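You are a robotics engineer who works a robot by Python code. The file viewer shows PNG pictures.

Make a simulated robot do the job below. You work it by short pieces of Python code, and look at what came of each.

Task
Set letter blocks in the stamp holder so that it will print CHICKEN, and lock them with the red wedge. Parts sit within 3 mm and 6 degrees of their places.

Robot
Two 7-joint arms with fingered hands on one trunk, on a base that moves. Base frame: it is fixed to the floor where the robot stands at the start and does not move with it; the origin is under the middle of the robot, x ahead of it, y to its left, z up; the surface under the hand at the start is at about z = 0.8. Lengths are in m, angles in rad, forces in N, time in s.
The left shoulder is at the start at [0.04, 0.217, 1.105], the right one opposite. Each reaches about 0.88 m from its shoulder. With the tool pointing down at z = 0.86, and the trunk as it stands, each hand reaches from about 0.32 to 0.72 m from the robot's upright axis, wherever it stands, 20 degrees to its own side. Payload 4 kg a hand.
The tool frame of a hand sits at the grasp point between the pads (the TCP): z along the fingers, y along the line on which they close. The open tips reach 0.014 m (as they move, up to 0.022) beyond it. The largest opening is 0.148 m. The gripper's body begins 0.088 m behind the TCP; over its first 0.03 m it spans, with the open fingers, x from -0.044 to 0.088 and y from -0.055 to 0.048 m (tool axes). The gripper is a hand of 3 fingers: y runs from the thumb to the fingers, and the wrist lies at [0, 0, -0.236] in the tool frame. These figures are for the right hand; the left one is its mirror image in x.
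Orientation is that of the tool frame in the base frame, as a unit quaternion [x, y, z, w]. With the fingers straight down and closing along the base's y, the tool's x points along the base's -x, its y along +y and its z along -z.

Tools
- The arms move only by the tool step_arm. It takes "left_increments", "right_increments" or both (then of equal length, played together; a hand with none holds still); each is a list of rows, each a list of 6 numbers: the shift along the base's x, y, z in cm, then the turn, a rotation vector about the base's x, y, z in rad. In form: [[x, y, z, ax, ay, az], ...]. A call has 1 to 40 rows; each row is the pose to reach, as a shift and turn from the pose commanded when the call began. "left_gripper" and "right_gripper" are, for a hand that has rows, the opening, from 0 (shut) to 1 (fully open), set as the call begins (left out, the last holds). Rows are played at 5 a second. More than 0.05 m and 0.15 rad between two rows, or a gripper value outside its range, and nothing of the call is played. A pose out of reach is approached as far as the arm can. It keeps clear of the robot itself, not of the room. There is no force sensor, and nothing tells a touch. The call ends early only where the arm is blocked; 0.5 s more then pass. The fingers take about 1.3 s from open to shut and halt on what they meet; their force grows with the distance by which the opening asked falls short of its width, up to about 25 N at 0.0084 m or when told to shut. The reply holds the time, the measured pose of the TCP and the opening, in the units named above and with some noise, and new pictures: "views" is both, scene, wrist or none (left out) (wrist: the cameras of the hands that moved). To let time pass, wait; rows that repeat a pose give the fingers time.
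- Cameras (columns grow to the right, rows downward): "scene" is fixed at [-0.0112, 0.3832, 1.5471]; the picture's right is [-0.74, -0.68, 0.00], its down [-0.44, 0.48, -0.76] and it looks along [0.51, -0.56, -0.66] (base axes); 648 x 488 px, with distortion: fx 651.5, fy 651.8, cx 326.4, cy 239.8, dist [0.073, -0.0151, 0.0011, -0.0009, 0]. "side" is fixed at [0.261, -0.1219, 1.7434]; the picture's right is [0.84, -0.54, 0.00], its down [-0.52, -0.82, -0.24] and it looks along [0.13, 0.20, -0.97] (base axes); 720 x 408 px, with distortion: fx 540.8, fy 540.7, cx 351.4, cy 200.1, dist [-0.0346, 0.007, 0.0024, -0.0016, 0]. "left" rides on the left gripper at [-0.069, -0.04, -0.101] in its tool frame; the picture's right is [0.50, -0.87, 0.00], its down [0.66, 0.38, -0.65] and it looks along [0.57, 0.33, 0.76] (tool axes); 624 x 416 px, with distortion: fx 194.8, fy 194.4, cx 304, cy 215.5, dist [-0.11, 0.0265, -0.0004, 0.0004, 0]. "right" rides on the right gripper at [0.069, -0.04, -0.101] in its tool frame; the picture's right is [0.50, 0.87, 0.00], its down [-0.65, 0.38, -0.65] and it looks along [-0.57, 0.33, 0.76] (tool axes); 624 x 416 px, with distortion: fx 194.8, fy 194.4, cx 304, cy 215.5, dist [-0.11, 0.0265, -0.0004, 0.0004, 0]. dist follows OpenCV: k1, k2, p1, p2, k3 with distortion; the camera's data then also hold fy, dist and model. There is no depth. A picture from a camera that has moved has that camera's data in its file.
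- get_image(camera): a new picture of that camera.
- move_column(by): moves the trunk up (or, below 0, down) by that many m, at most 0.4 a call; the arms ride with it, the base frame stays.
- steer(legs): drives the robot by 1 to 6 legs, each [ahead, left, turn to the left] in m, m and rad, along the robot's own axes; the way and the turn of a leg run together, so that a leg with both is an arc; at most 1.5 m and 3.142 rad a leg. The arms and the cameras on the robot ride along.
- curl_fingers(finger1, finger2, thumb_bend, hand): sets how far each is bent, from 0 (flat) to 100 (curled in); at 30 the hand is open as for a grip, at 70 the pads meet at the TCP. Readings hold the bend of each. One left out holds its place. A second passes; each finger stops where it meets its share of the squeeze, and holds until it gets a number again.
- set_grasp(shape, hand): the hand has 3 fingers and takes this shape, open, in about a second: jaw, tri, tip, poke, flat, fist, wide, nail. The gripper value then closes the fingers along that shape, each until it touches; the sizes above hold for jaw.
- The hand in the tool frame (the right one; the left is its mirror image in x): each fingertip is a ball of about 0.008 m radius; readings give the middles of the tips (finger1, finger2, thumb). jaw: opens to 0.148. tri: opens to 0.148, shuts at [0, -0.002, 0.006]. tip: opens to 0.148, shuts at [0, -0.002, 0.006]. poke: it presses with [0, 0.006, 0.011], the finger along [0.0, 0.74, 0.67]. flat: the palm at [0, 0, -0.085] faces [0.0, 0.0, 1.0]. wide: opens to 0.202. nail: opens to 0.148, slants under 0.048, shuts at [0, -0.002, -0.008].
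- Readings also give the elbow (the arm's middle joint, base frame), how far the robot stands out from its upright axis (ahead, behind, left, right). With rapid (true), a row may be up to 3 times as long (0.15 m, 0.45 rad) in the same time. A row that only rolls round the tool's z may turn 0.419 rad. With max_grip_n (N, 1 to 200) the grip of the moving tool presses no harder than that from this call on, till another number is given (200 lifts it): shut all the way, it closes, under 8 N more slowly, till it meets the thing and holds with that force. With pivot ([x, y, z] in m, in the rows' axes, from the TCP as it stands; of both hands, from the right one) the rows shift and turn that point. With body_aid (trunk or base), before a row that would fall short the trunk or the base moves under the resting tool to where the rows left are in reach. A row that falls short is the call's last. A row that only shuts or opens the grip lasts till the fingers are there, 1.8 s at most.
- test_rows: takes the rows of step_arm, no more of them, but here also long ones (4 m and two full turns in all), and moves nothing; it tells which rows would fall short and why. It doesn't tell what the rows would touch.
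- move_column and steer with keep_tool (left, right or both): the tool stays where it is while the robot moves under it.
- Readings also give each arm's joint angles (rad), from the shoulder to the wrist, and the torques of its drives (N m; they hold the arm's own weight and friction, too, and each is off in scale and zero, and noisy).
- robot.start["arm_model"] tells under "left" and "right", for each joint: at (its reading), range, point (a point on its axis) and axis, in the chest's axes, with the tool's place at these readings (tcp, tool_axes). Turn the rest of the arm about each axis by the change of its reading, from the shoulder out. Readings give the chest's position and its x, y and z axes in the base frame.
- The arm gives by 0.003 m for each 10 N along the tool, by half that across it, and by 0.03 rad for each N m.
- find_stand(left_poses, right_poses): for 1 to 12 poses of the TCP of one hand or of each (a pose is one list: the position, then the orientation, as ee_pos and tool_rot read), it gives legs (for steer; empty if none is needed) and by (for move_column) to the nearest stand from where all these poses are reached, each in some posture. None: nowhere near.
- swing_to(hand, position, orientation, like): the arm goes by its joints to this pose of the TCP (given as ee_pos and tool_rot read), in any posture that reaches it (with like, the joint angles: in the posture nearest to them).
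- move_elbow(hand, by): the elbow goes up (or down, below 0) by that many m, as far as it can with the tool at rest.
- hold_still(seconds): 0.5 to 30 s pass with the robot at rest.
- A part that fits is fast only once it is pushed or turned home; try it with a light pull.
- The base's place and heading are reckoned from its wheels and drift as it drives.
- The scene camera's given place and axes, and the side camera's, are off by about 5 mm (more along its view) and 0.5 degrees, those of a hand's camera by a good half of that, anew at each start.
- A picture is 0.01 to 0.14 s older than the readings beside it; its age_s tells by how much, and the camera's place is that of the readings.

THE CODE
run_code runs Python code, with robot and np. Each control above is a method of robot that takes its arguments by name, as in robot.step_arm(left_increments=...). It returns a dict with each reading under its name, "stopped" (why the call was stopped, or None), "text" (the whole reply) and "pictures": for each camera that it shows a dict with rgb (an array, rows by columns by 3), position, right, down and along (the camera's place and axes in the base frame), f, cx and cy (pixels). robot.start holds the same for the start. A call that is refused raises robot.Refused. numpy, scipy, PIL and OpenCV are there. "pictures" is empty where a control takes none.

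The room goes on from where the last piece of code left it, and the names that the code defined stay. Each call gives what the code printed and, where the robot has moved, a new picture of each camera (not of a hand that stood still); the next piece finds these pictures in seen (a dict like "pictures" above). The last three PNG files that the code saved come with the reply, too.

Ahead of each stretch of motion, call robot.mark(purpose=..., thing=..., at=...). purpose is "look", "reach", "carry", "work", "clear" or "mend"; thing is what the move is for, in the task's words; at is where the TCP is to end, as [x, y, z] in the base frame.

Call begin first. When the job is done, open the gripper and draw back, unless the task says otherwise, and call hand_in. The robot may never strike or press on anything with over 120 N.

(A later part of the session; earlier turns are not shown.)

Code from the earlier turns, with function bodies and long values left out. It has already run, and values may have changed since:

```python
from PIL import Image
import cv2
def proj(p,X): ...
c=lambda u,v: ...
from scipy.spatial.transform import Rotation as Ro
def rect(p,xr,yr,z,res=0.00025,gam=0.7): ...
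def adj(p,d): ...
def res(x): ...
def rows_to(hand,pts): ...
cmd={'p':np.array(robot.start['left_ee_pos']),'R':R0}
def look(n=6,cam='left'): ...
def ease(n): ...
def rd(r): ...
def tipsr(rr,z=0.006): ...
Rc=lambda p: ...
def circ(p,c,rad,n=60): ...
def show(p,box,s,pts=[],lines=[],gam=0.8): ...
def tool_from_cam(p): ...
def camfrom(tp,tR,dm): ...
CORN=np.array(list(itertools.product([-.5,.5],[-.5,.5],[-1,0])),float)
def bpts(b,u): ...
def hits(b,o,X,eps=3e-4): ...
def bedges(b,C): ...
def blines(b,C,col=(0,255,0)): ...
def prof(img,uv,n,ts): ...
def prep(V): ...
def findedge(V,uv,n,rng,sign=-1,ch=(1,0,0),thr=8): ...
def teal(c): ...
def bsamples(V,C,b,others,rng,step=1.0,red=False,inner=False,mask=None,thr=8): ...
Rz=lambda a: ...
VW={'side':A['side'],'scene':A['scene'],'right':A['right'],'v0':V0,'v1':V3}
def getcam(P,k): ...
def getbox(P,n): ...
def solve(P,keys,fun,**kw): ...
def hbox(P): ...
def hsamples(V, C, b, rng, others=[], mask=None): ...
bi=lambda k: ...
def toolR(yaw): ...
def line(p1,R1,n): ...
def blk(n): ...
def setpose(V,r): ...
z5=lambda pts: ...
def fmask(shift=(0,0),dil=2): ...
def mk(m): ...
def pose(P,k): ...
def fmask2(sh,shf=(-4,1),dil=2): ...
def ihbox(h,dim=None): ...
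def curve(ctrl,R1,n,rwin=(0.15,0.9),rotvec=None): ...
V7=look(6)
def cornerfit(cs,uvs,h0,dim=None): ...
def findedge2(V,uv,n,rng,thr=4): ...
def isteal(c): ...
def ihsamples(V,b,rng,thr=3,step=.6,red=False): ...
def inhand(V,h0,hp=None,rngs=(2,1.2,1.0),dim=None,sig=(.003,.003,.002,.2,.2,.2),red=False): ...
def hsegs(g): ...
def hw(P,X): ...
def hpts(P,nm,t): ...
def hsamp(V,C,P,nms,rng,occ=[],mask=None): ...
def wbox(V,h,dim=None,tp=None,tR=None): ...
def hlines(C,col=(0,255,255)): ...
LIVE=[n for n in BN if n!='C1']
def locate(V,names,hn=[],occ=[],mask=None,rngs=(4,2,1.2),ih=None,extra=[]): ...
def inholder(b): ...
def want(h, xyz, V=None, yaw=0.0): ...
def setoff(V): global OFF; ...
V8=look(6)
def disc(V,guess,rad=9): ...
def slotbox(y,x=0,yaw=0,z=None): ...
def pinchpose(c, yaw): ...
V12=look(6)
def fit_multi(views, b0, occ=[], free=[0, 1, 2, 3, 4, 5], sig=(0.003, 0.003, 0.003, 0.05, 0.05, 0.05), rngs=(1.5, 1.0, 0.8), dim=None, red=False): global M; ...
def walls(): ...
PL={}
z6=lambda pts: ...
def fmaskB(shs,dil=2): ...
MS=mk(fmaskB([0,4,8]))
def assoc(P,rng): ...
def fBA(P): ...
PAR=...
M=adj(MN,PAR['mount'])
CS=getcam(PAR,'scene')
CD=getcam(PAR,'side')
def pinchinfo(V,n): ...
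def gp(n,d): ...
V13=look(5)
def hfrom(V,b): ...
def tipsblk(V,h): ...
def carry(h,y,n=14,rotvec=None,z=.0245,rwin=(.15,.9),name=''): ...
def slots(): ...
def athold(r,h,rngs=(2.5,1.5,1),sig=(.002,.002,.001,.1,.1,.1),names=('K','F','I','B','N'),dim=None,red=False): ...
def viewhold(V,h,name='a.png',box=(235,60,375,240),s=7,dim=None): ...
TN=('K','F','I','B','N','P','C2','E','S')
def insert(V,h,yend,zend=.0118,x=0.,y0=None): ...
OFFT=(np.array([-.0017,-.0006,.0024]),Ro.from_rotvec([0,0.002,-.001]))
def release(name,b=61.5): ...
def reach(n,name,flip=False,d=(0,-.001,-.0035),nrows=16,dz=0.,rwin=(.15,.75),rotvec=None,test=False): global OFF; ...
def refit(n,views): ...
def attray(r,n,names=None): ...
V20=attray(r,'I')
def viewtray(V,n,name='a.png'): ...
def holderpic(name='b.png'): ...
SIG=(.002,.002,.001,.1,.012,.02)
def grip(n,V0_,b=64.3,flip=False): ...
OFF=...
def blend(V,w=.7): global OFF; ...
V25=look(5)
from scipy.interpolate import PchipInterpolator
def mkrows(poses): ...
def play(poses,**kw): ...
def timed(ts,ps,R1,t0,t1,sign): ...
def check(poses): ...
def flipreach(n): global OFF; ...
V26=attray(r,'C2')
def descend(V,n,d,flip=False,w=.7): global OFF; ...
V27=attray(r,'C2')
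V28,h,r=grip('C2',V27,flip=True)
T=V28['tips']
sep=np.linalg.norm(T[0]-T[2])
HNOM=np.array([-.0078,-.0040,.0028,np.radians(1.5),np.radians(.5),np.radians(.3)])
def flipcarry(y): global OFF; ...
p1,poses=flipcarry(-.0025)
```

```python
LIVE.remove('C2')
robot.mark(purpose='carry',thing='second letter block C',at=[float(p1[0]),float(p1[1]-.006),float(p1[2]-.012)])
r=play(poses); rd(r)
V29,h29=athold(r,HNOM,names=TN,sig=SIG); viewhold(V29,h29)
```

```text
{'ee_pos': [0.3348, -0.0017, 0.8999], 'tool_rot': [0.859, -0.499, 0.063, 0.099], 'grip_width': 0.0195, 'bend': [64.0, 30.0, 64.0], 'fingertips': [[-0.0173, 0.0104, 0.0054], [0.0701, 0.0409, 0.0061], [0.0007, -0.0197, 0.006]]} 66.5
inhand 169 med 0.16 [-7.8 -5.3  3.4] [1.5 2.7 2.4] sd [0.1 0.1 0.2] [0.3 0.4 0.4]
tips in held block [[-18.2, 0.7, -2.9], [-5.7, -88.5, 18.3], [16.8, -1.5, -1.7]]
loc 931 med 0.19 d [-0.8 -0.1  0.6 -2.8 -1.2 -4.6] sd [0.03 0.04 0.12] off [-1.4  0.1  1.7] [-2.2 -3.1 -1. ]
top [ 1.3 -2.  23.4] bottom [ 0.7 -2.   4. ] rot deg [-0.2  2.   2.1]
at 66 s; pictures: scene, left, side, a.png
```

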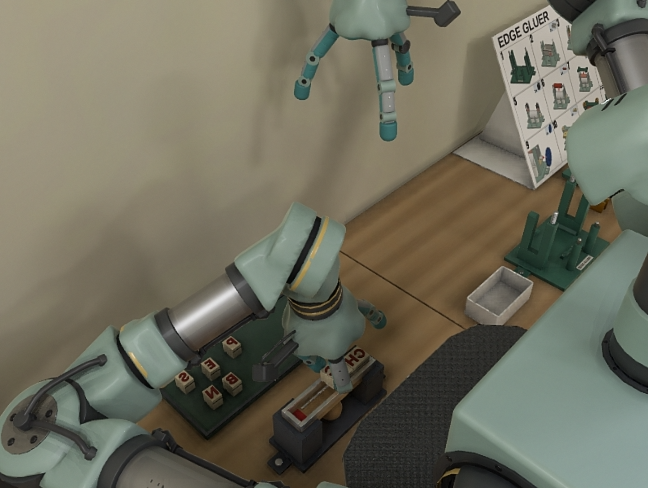

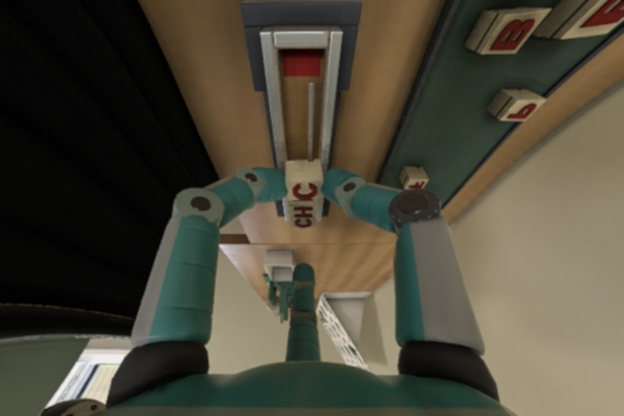

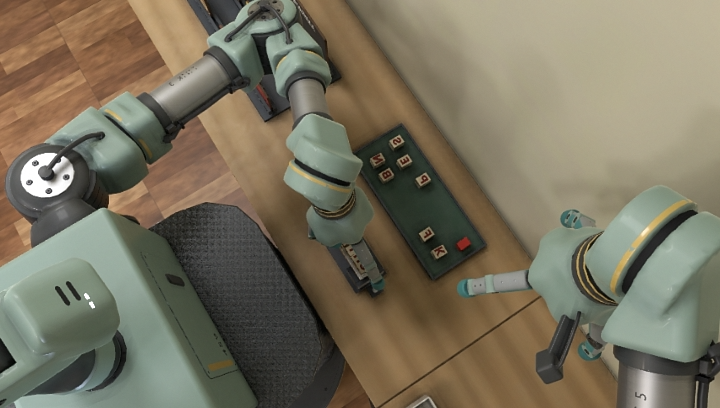

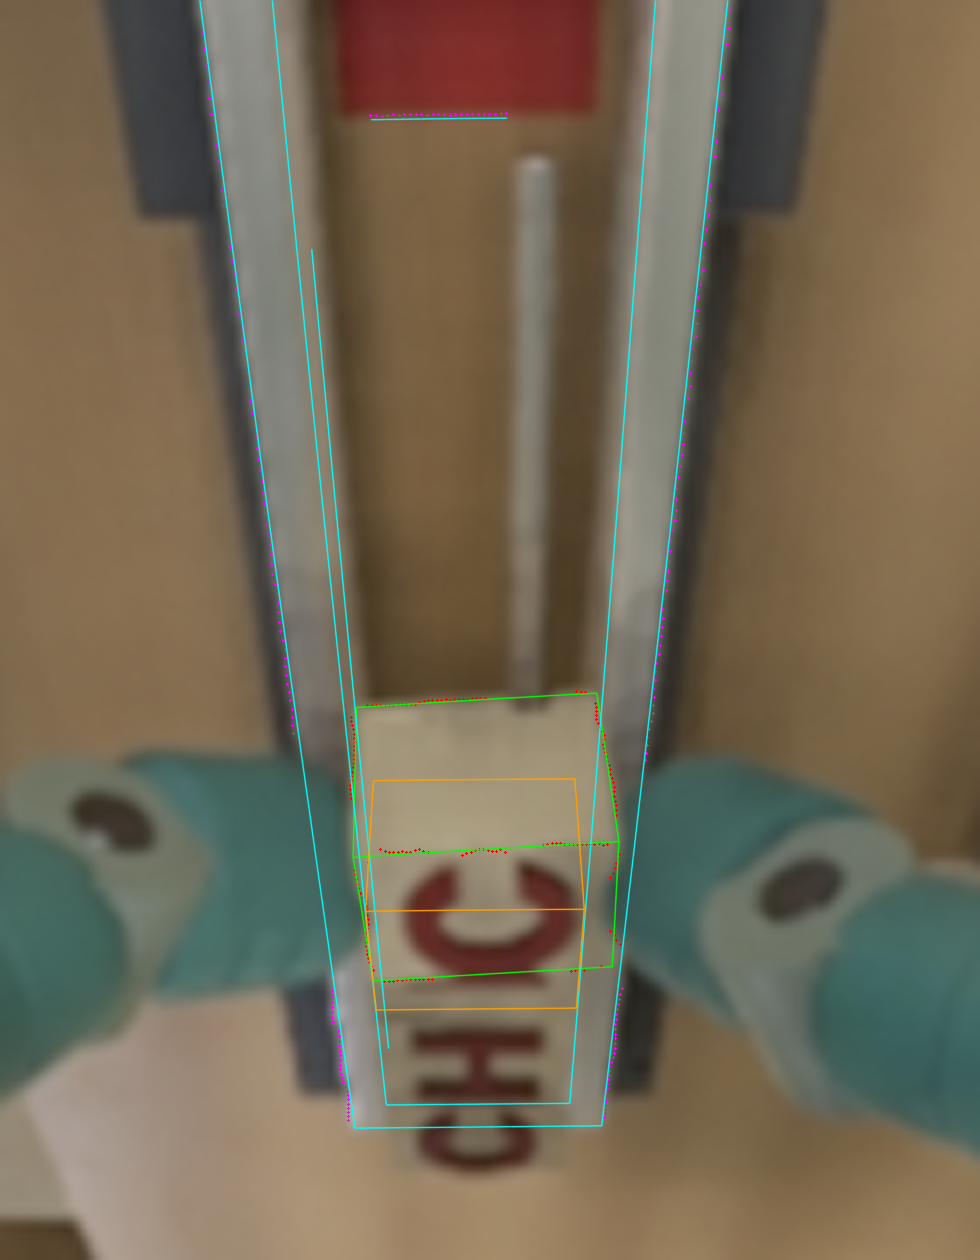

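```python
blend(V29); hI=h29.copy(); hI[4]*=.7
r=insert(V29,hI,-.0087,zend=.0122); rd(r)
V30,h30=athold(r,h29,names=TN,sig=SIG); viewhold(V30,h30)
```

```text
{'ee_pos': [0.3317, -0.007, 0.8902], 'tool_rot': [0.849, -0.516, 0.069, 0.094], 'grip_width': 0.0196, 'bend': [64.0, 30.0, 64.0], 'fingertips': [[-0.0165, 0.0085, 0.0062], [0.0701, 0.0409, 0.0061], [0.0007, -0.0197, 0.006]]} 68.2
inhand 175 med 0.22 [-8.  -5.6  3.6] [0.2 2.6 2.4] sd [0.1 0.1 0.3] [0.3 0.4 0.4]
tips in held block [[-16.3, 0.4, -3.3], [-5.7, -89.2, 16.7], [16.6, -1.7, -1.5]]
loc 710 med 0.14 d [ 0.2 -1.  -0.6 -1.6 -3.8 -4.2] sd [0.03 0.05 0.11] off [-1.5  0.4  2.2] [-0.4 -3.5 -1.5]
top [-0.1 -8.  12.2] bottom [-0.3 -8.3 -7.1] rot deg [-1.1  0.7 -0.1]
at 68 s; pictures: scene, left, side, a.png
```

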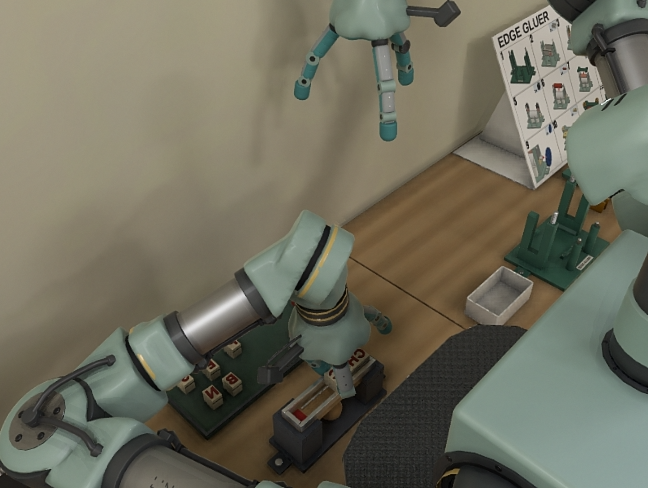

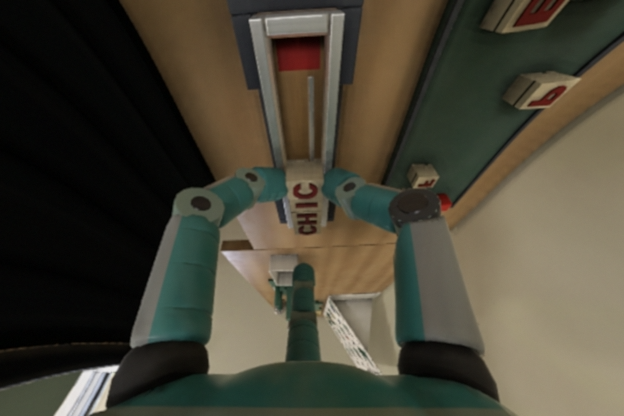

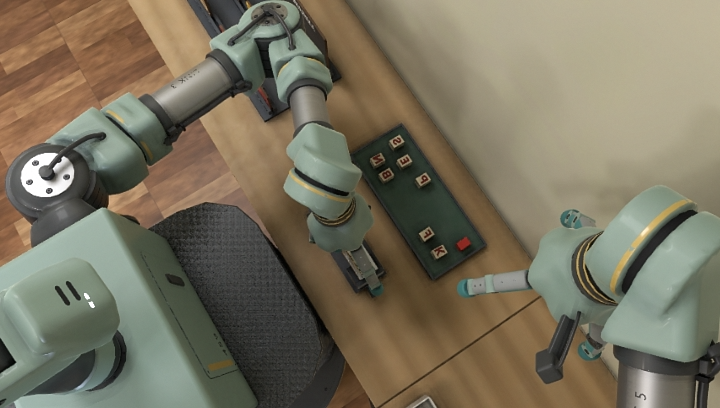

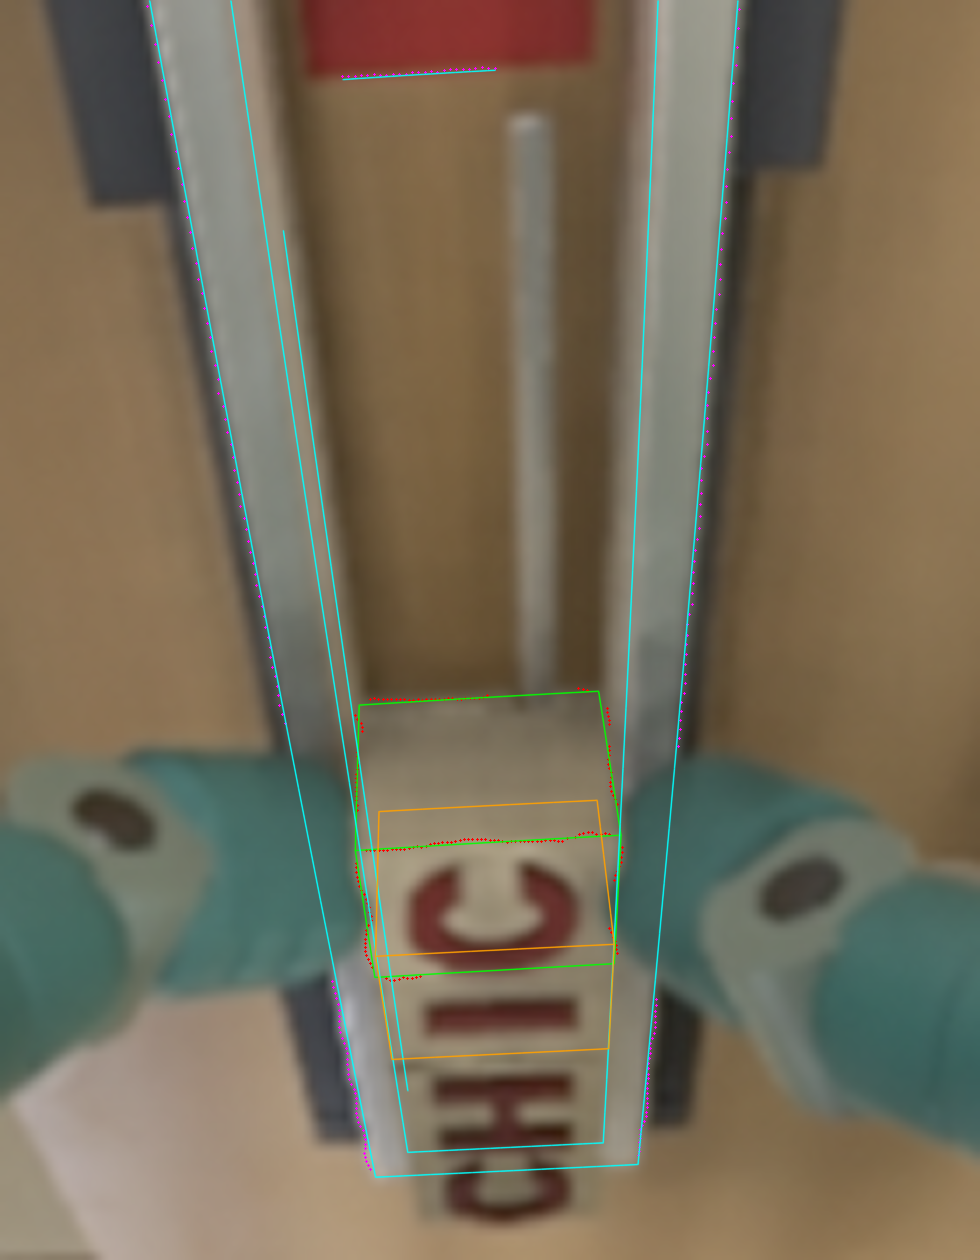

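```python
r=release('second letter block C',60.3)
V31=look(5); Image.fromarray(show(V31,(255,130,355,250),7,gam=.9)).save('a.png')
WV=[(V26,V26['C']),(V27,V27['C']),(V12,V12['C']),(V13,V13['C']),(V20,V20['C']),(V7,getcam(PAR,'v7')),(V8,getcam(PAR,'v8')),(VW['scene'],CS),(VW['side'],CD)]
wb=(np.array([.5018,-.1025,.828]),Rz(0.02),np.array([.022,.014,.018]))
def wshow(wb,lines=True):
    ims=[]
    for V,C in WV:
        uv=proj(C,bpts(wb,CORN)); c=uv.mean(0); hw_=int(max(14,np.ptp(uv,axis=0).max()*.65)); x0=int(np.clip(c[0]-hw_,0,V['rgb'].shape[1]-2*hw_)); y0=int(max(0,c[1]-hw_))
        s=int(np.ceil(420/(2*hw_))); im=show(V,(x0,y0,x0+2*hw_,y0+2*hw_),s,lines=blines(wb,C) if lines else [],gam=.7); ims.append(cv2.resize(im,(420,420),interpolation=cv2.INTER_AREA))
    return np.vstack([np.hstack(ims[i:i+3]) for i in (0,3,6)])
Image.fromarray(wshow(wb)).save('b.png'); Image.fromarray(wshow(wb,False)).save('c.png')
```

```text
{'ee_pos': [0.3319, -0.0072, 0.8903], 'tool_rot': [0.849, -0.516, 0.069, 0.094], 'grip_width': 0.0305, 'bend': [61.0, 30.0, 60.0], 'fingertips': [[-0.0222, 0.0121, 0.0054], [0.0701, 0.0409, 0.0061], [-0.0011, -0.0275, 0.0058]]} 69.5
at 69 s; pictures: scene, left, side, a.png, b.png, c.png
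```

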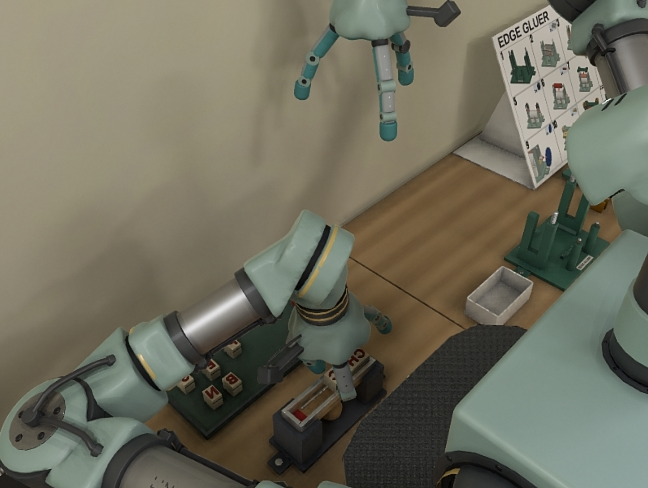

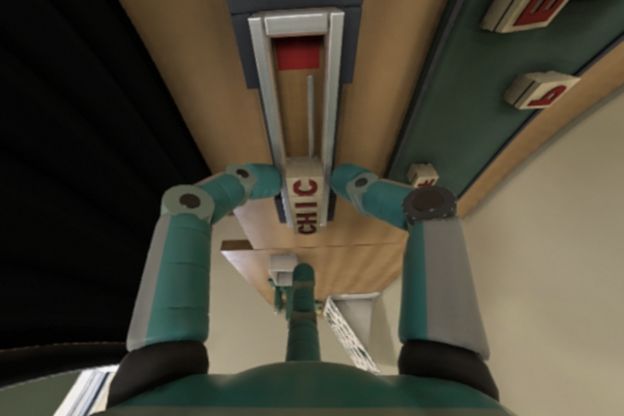

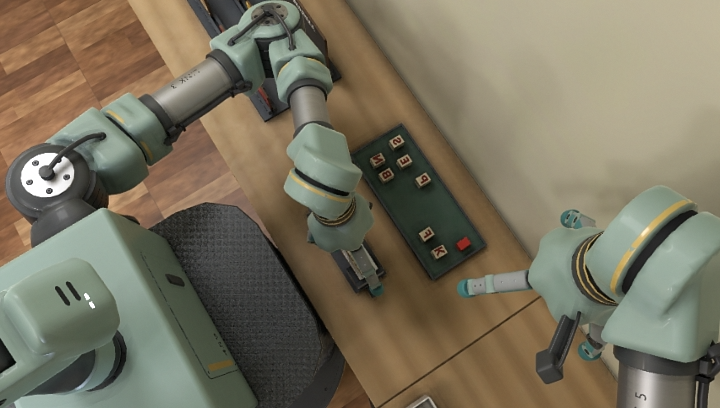

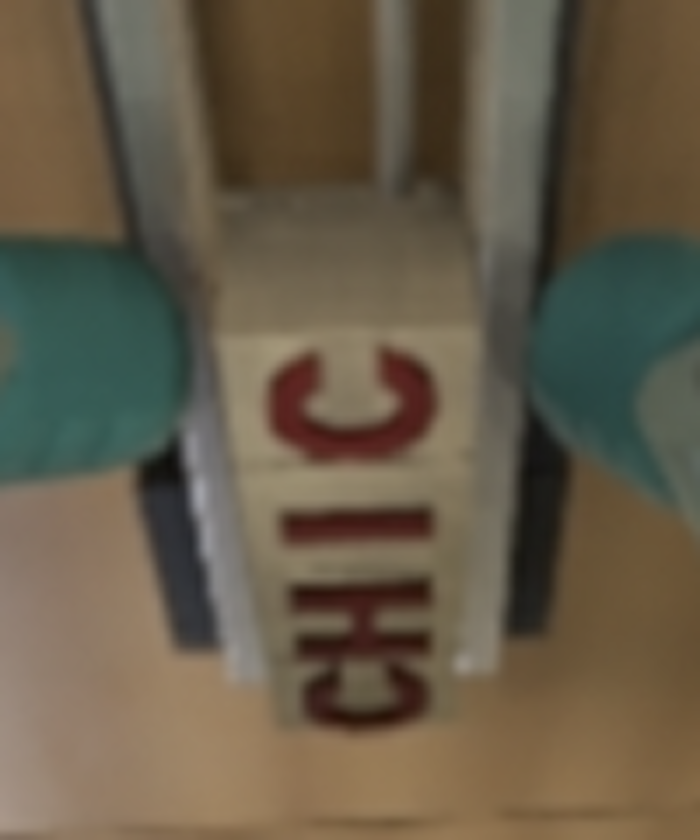

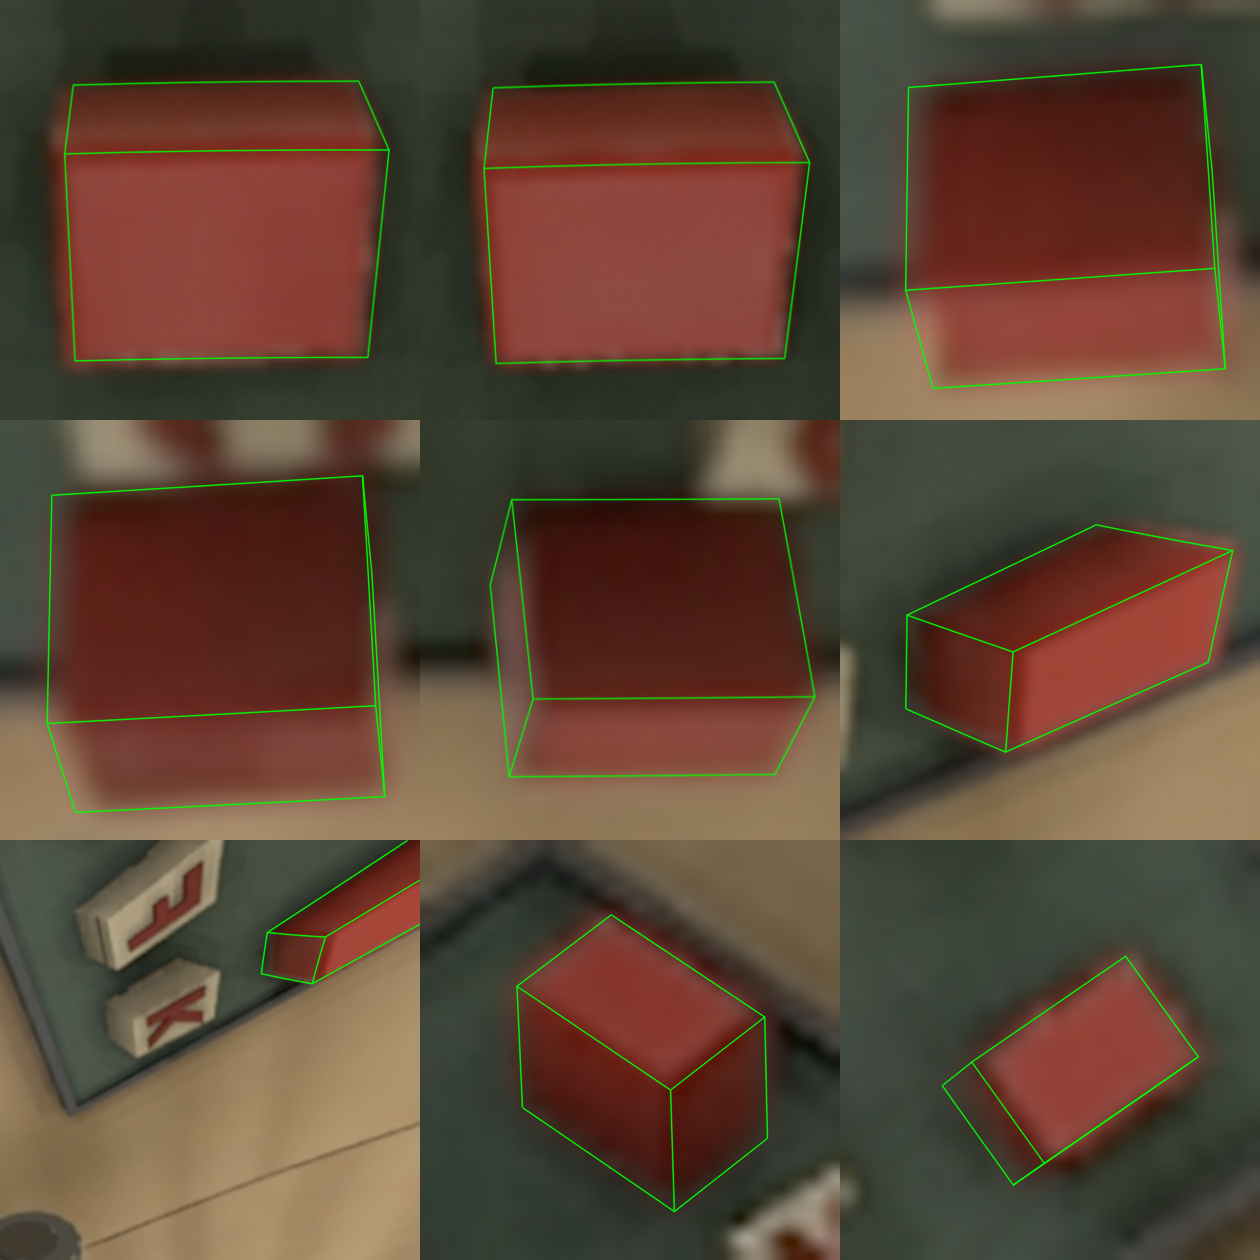

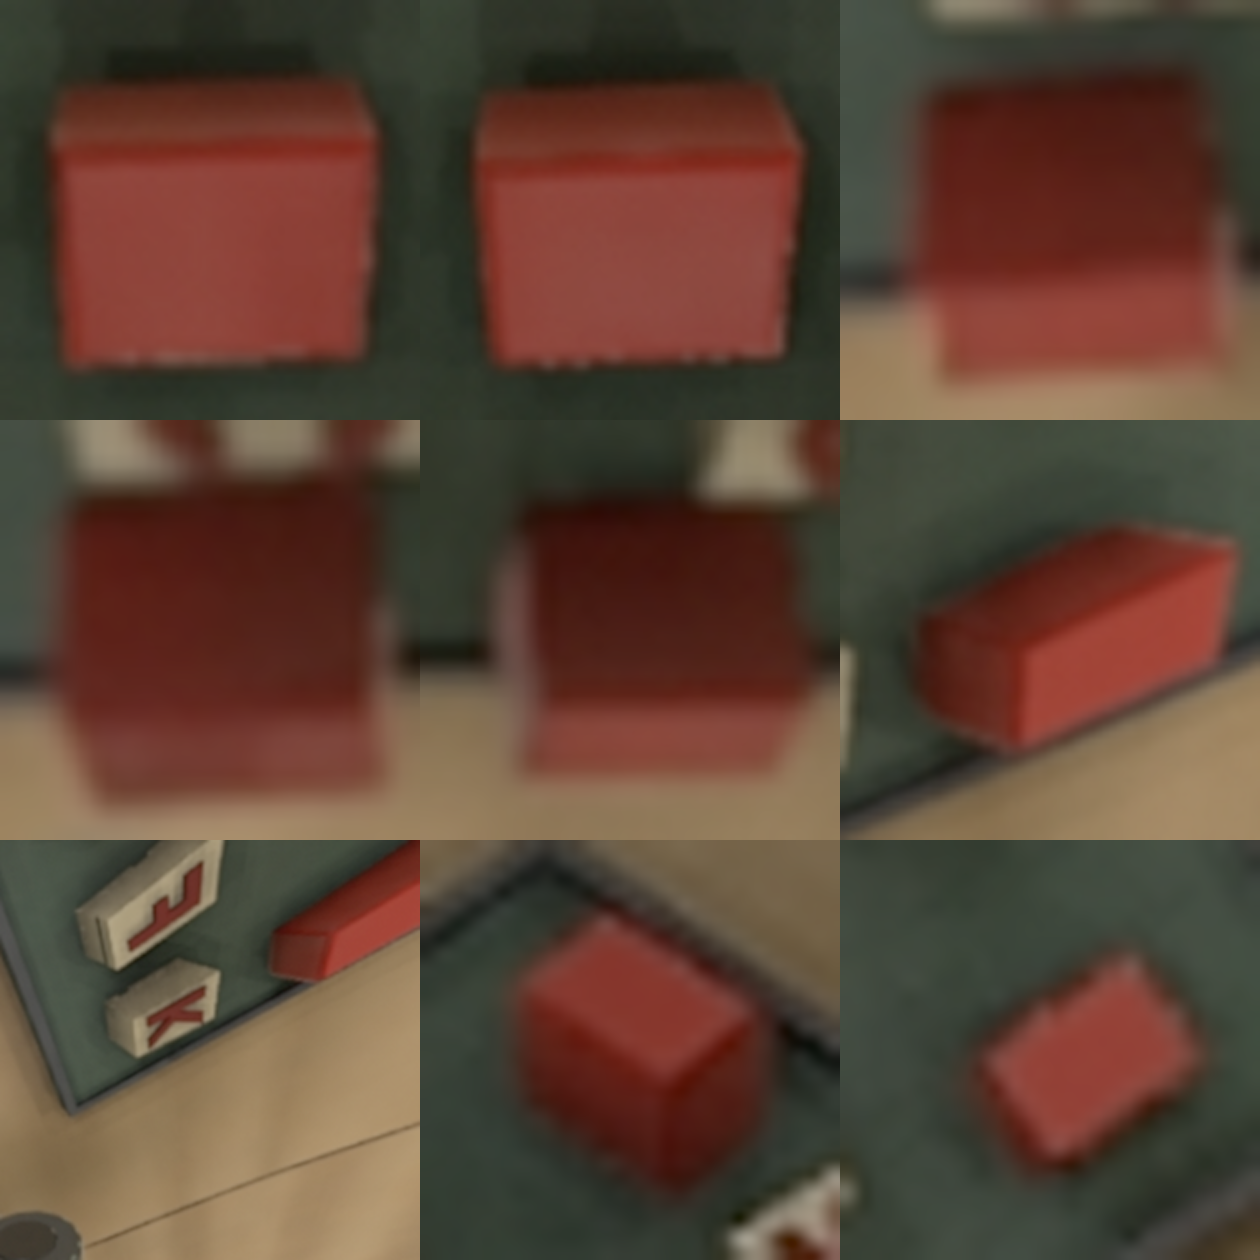

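```python
PL['I']=slotbox(-.0240,z=.0106); PL['C2']=slotbox(-.0072,z=.0106)
p1,R1,poses=flipreach('K'); check(poses)
t=robot.test_rows(left_increments=mkrows(poses))['text']
if 'every row' in t:
    robot.mark(purpose='reach',thing='letter block K',at=[float(v) for v in p1])
    r=play(poses); rd(r); print(r['left_joint angles'])
    V32=attray(r,'K'); viewtray(V32,'K'); S32,D32=holderpic()
```

```text
max x 0.5166440527161241 min x 0.2765886161255946 max turn 0.13854629080126357
every row is in reach
left fingertips at the last pose, as now bent (base frame): [[0.481, -0.094, 0.845], [0.466, 0.001, 0.865], [0.436, -0.091, 0.845]]
{'ee_pos': [0.4603, -0.0802, 0.8525], 'tool_rot': [0.529, 0.842, 0.092, -0.05], 'grip_width': 0.0311, 'bend': [60.0, 30.0, 60.0], 'fingertips': [[-0.0232, 0.0134, 0.007], [0.0701, 0.0409, 0.0061], [-0.0011, -0.0275, 0.0058]]} 75.9
[1.751, -0.141, -1.862, 1.377, -1.941, 1.82, -1.796]
loc 177 med 0.23 d [0.8 0.5 0.9 2.6 0.  0.3] sd [0.13 0.32 0.32] off [-0.8  1.   1.9] [ 3.2  4.4 -1.3]
tips in block frame [[23.9, 0.4, 14.3], [1.2, 92.7, 35.1], [-22.5, -1.1, 15.3]]
at 76 s; pictures: scene, left, side, a.png, b.png
```

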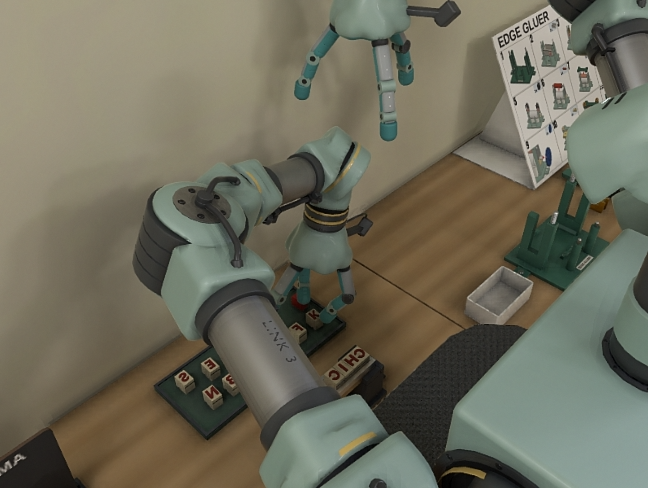

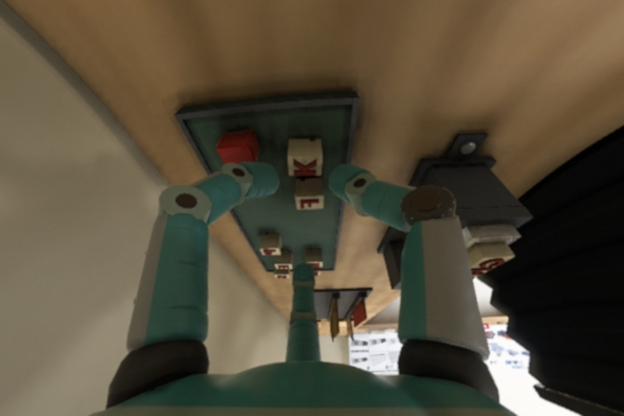

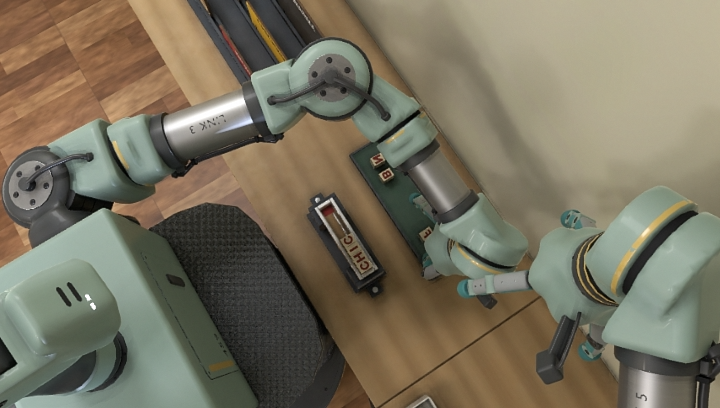

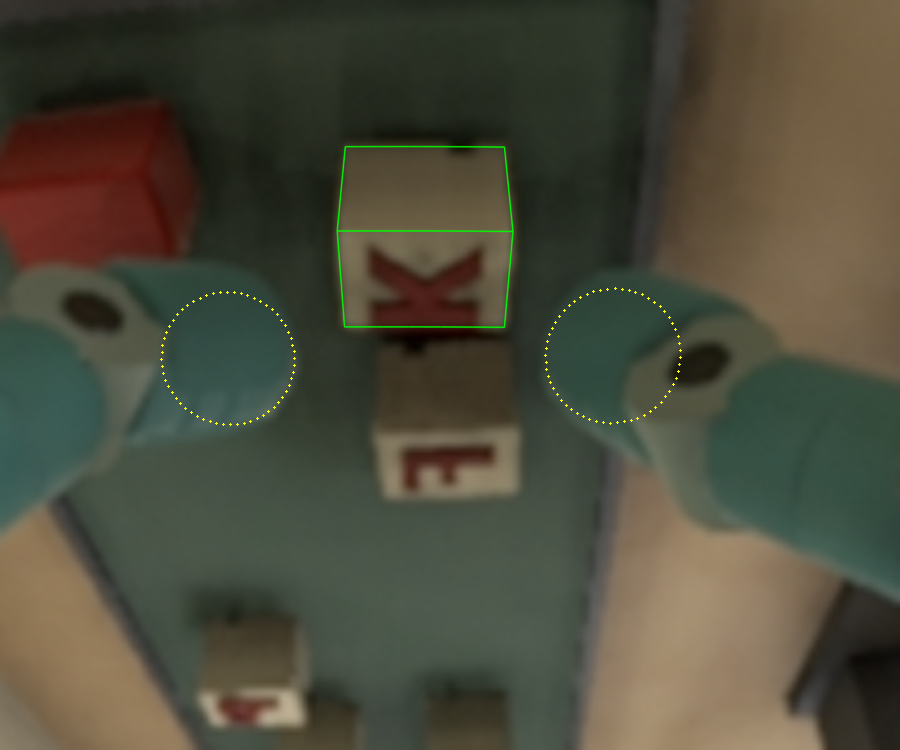

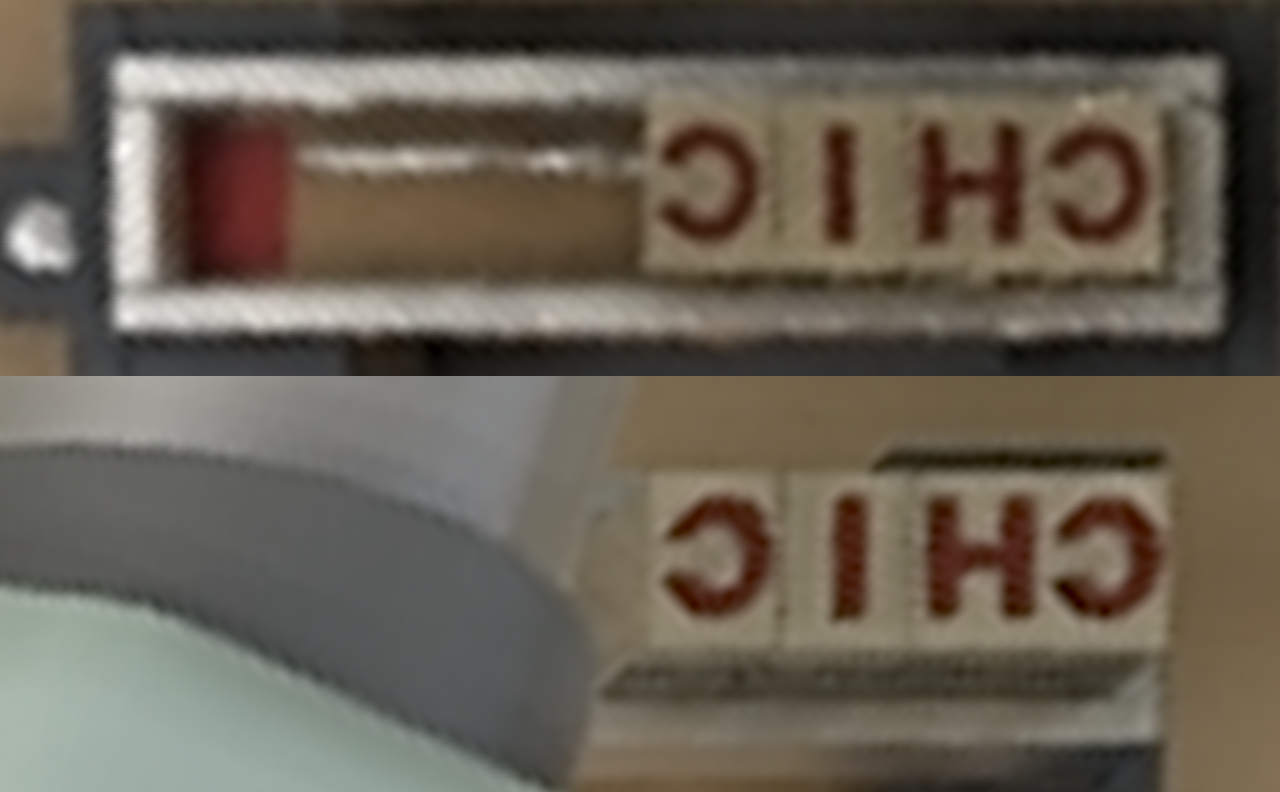

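```python
locate(V32,LIVE,mask=MS); pinchinfo(V32,'K')
r=descend(V32,'K',[-.0028,.0005,-.0033],True); rd(r)
V33=look(5); setpose(V33,r); locate(V33,LIVE,mask=MS); pinchinfo(V33,'K'); viewtray(V33,'K')
V34,h,r=grip('K',V33,flip=True)
T=V34['tips']; sep=np.linalg.norm(T[0]-T[2]); print(sep)
Image.fromarray(show(V34,(250,130,360,230),8,lines=blines(ihbox(h),M),pts=[(V34['Q'],(255,0,0))])).save('b.png')
HNOM=np.array([-.0079,-.0048,.0030,np.radians(1.2),np.radians(1.2),np.radians(1.5)])
p1,poses=flipcarry(.0135); check(poses)
```

```text
loc 288 med 0.18 d [0.8 0.6 0.7 3.3 0.1 0.5] sd [0.07 0.16 0.2 ] off [-0.8  1.   1.8] [ 3.8  4.5 -1.1]
tips in block frame [[24.0, 0.5, 14.1], [1.2, 92.7, 35.1], [-22.5, -1.0, 15.2]]
{'ee_pos': [0.4561, -0.0807, 0.8346], 'tool_rot': [0.528, 0.843, 0.092, -0.05], 'grip_width': 0.0311, 'bend': [60.0, 30.0, 60.0], 'fingertips': [[-0.0232, 0.0134, 0.007], [0.0701, 0.0409, 0.0061], [-0.0011, -0.0275, 0.0058]]} 77.2
loc 267 med 0.17 d [ 0.5 -0.6  0.5  2.4 -0.7 -0.1] sd [0.05 0.17 0.18] off [-1.8  0.7  2.6] [4.7 3.7 1.5]
tips in block frame [[19.6, -1.4, -4.0], [-3.4, 90.8, 16.9], [-26.8, -3.1, -3.0]]
{'ee_pos': [0.4562, -0.0805, 0.8346], 'tool_rot': [0.528, 0.843, 0.092, -0.05], 'grip_width': 0.0192, 'bend': [63.0, 30.0, 64.0], 'fingertips': [[-0.017, 0.0115, 0.0057], [0.0701, 0.0409, 0.0061], [-0.0001, -0.0185, 0.0065]]} 78.5
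inhand 174 med 0.19 [-7.9 -4.4  3.1] [0.6 2.3 3.1] sd [0.1 0.1 0.3] [0.2 0.4 0.4]
tips in held block [[-18.2, 0.3, -3.3], [-5.7, -88.5, 16.7], [16.2, -1.3, -2.8]]
0.034441980198589045
max x 0.5230563769841411 min x 0.27713410161654406 max turn 0.13925406541133498
every row is in reach
left fingertips at the last pose, as now bent (base frame): [[0.315, 0.022, 0.893], [0.33, -0.068, 0.914], [0.35, 0.021, 0.894]]
at 78 s; pictures: scene, left, side, a.png, b.png
```

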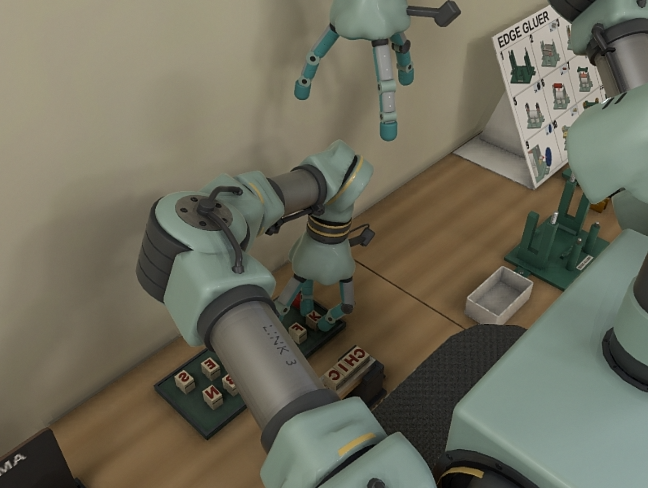

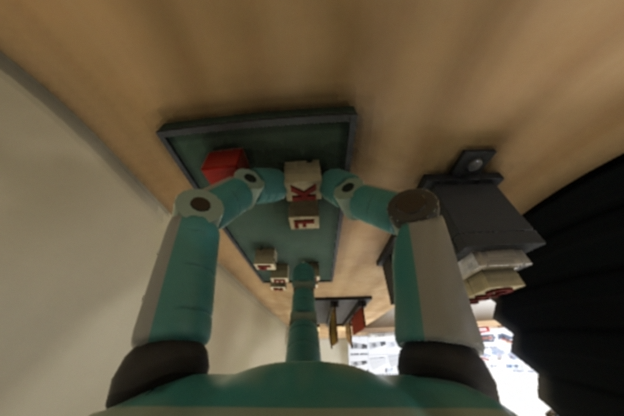

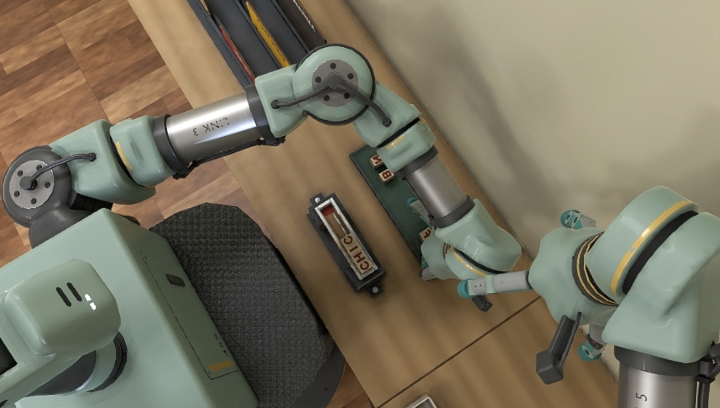

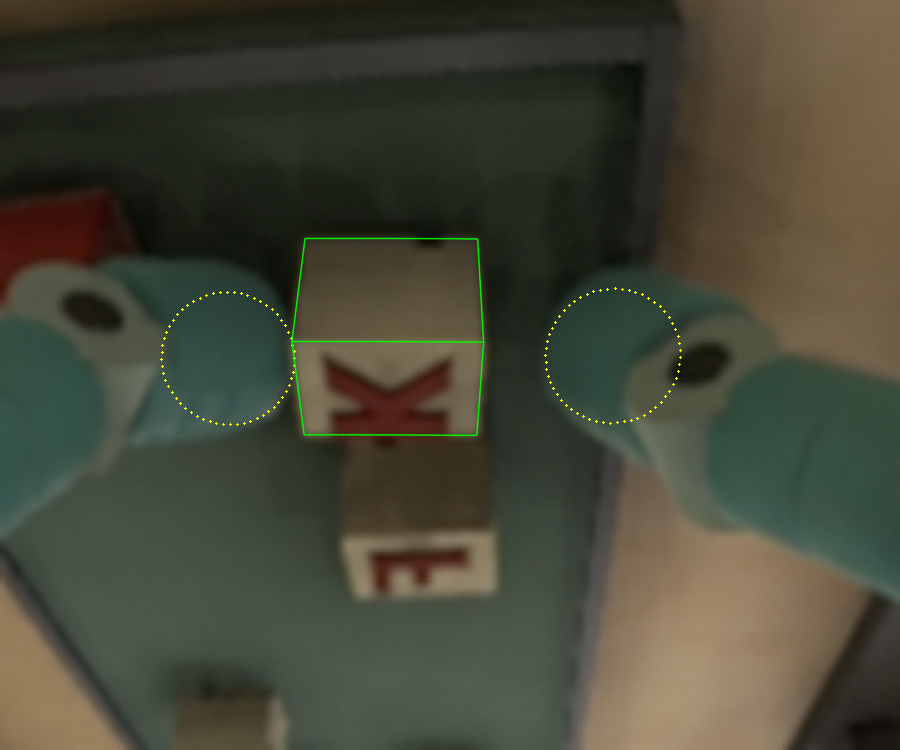

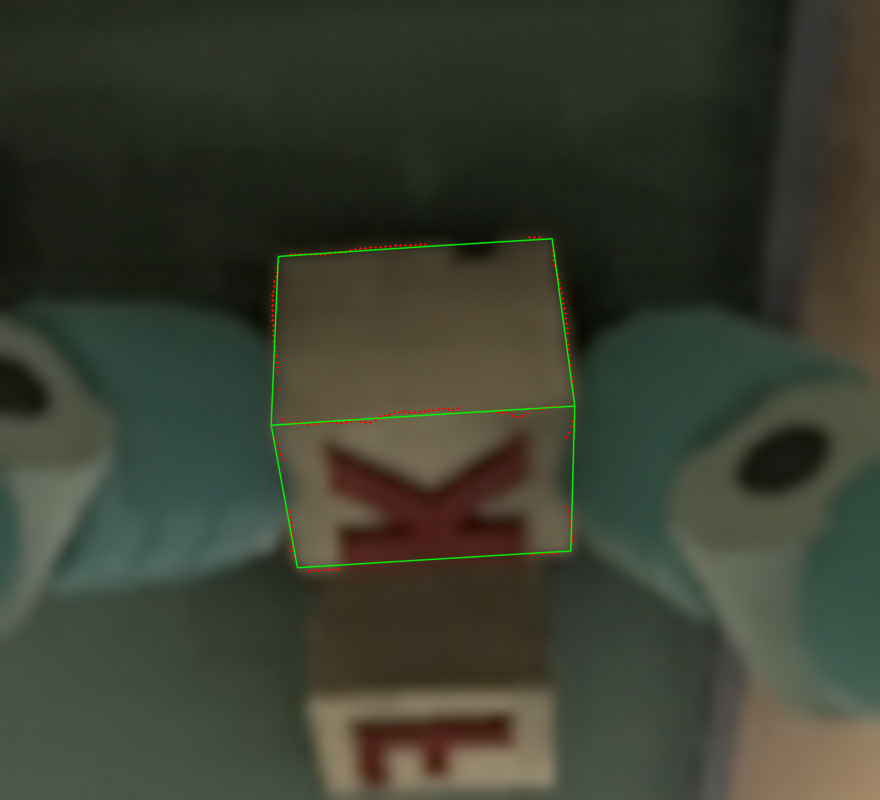

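```python
def flipcarry(y):
    global OFF
    OFF=(np.array([-.0016,0,.0020]),Ro.identity()); p1,R1=want(HNOM,[0,y,.0245]); p0=cmd['p'].copy(); zc=p1[2]+.018
    mid=lambda x:np.r_[x,p0[1]+(p1[1]-p0[1])*(x-p0[0])/(p1[0]+.012-p0[0])]
    return p1,timed([5,10,18,27,32],[np.r_[mid(p0[0]-.002),p0[2]+.032],np.r_[mid(p0[0]-.22*(p0[0]-p1[0])),zc-.015],np.r_[mid((p0[0]+p1[0])/2-.012),zc],np.r_[mid(p1[0]+.012),zc-.003],p1],R1,3,29,1)
p1,poses=flipcarry(.0135); check(poses)
LIVE.remove('K')
robot.mark(purpose='carry',thing='letter block K',at=[float(p1[0]),float(p1[1]-.006),float(p1[2]-.012)])
r=play(poses); rd(r)
V35,h35=athold(r,HNOM,names=TN,sig=SIG); viewhold(V35,h35)
```

```text
max x 0.5230563769841411 min x 0.27713410161654406 max turn 0.13925406541133498
every row is in reach
left fingertips at the last pose, as now bent (base frame): [[0.315, 0.022, 0.893], [0.33, -0.068, 0.914], [0.35, 0.021, 0.894]]
{'ee_pos': [0.3329, 0.0139, 0.9024], 'tool_rot': [0.853, -0.51, 0.064, 0.094], 'grip_width': 0.0191, 'bend': [63.0, 30.0, 64.0], 'fingertips': [[-0.017, 0.0102, 0.0059], [0.0701, 0.0409, 0.0061], [-0.0001, -0.0185, 0.0065]]} 85.2
inhand 165 med 0.12 [-7.2 -3.8  4.3] [2.  1.7 1.2] sd [0.1 0.1 0.3] [0.3 0.4 0.4]
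tips in held block [[-17.0, 1.4, -2.5], [-2.5, -87.0, 19.8], [16.3, 0.3, -2.0]]
loc 918 med 0.18 d [ 0.5 -0.3 -0.8 -2.3 -2.4 -2.3] sd [0.03 0.06 0.13] off [-1.2 -0.1  2.4] [ 0.8 -1.5 -2. ]
top [-0.1 12.  23.9] bottom [-0.2 12.3  4.6] rot deg [ 0.9  0.4 -0.4]
at 85 s; pictures: scene, left, side, a.png
```

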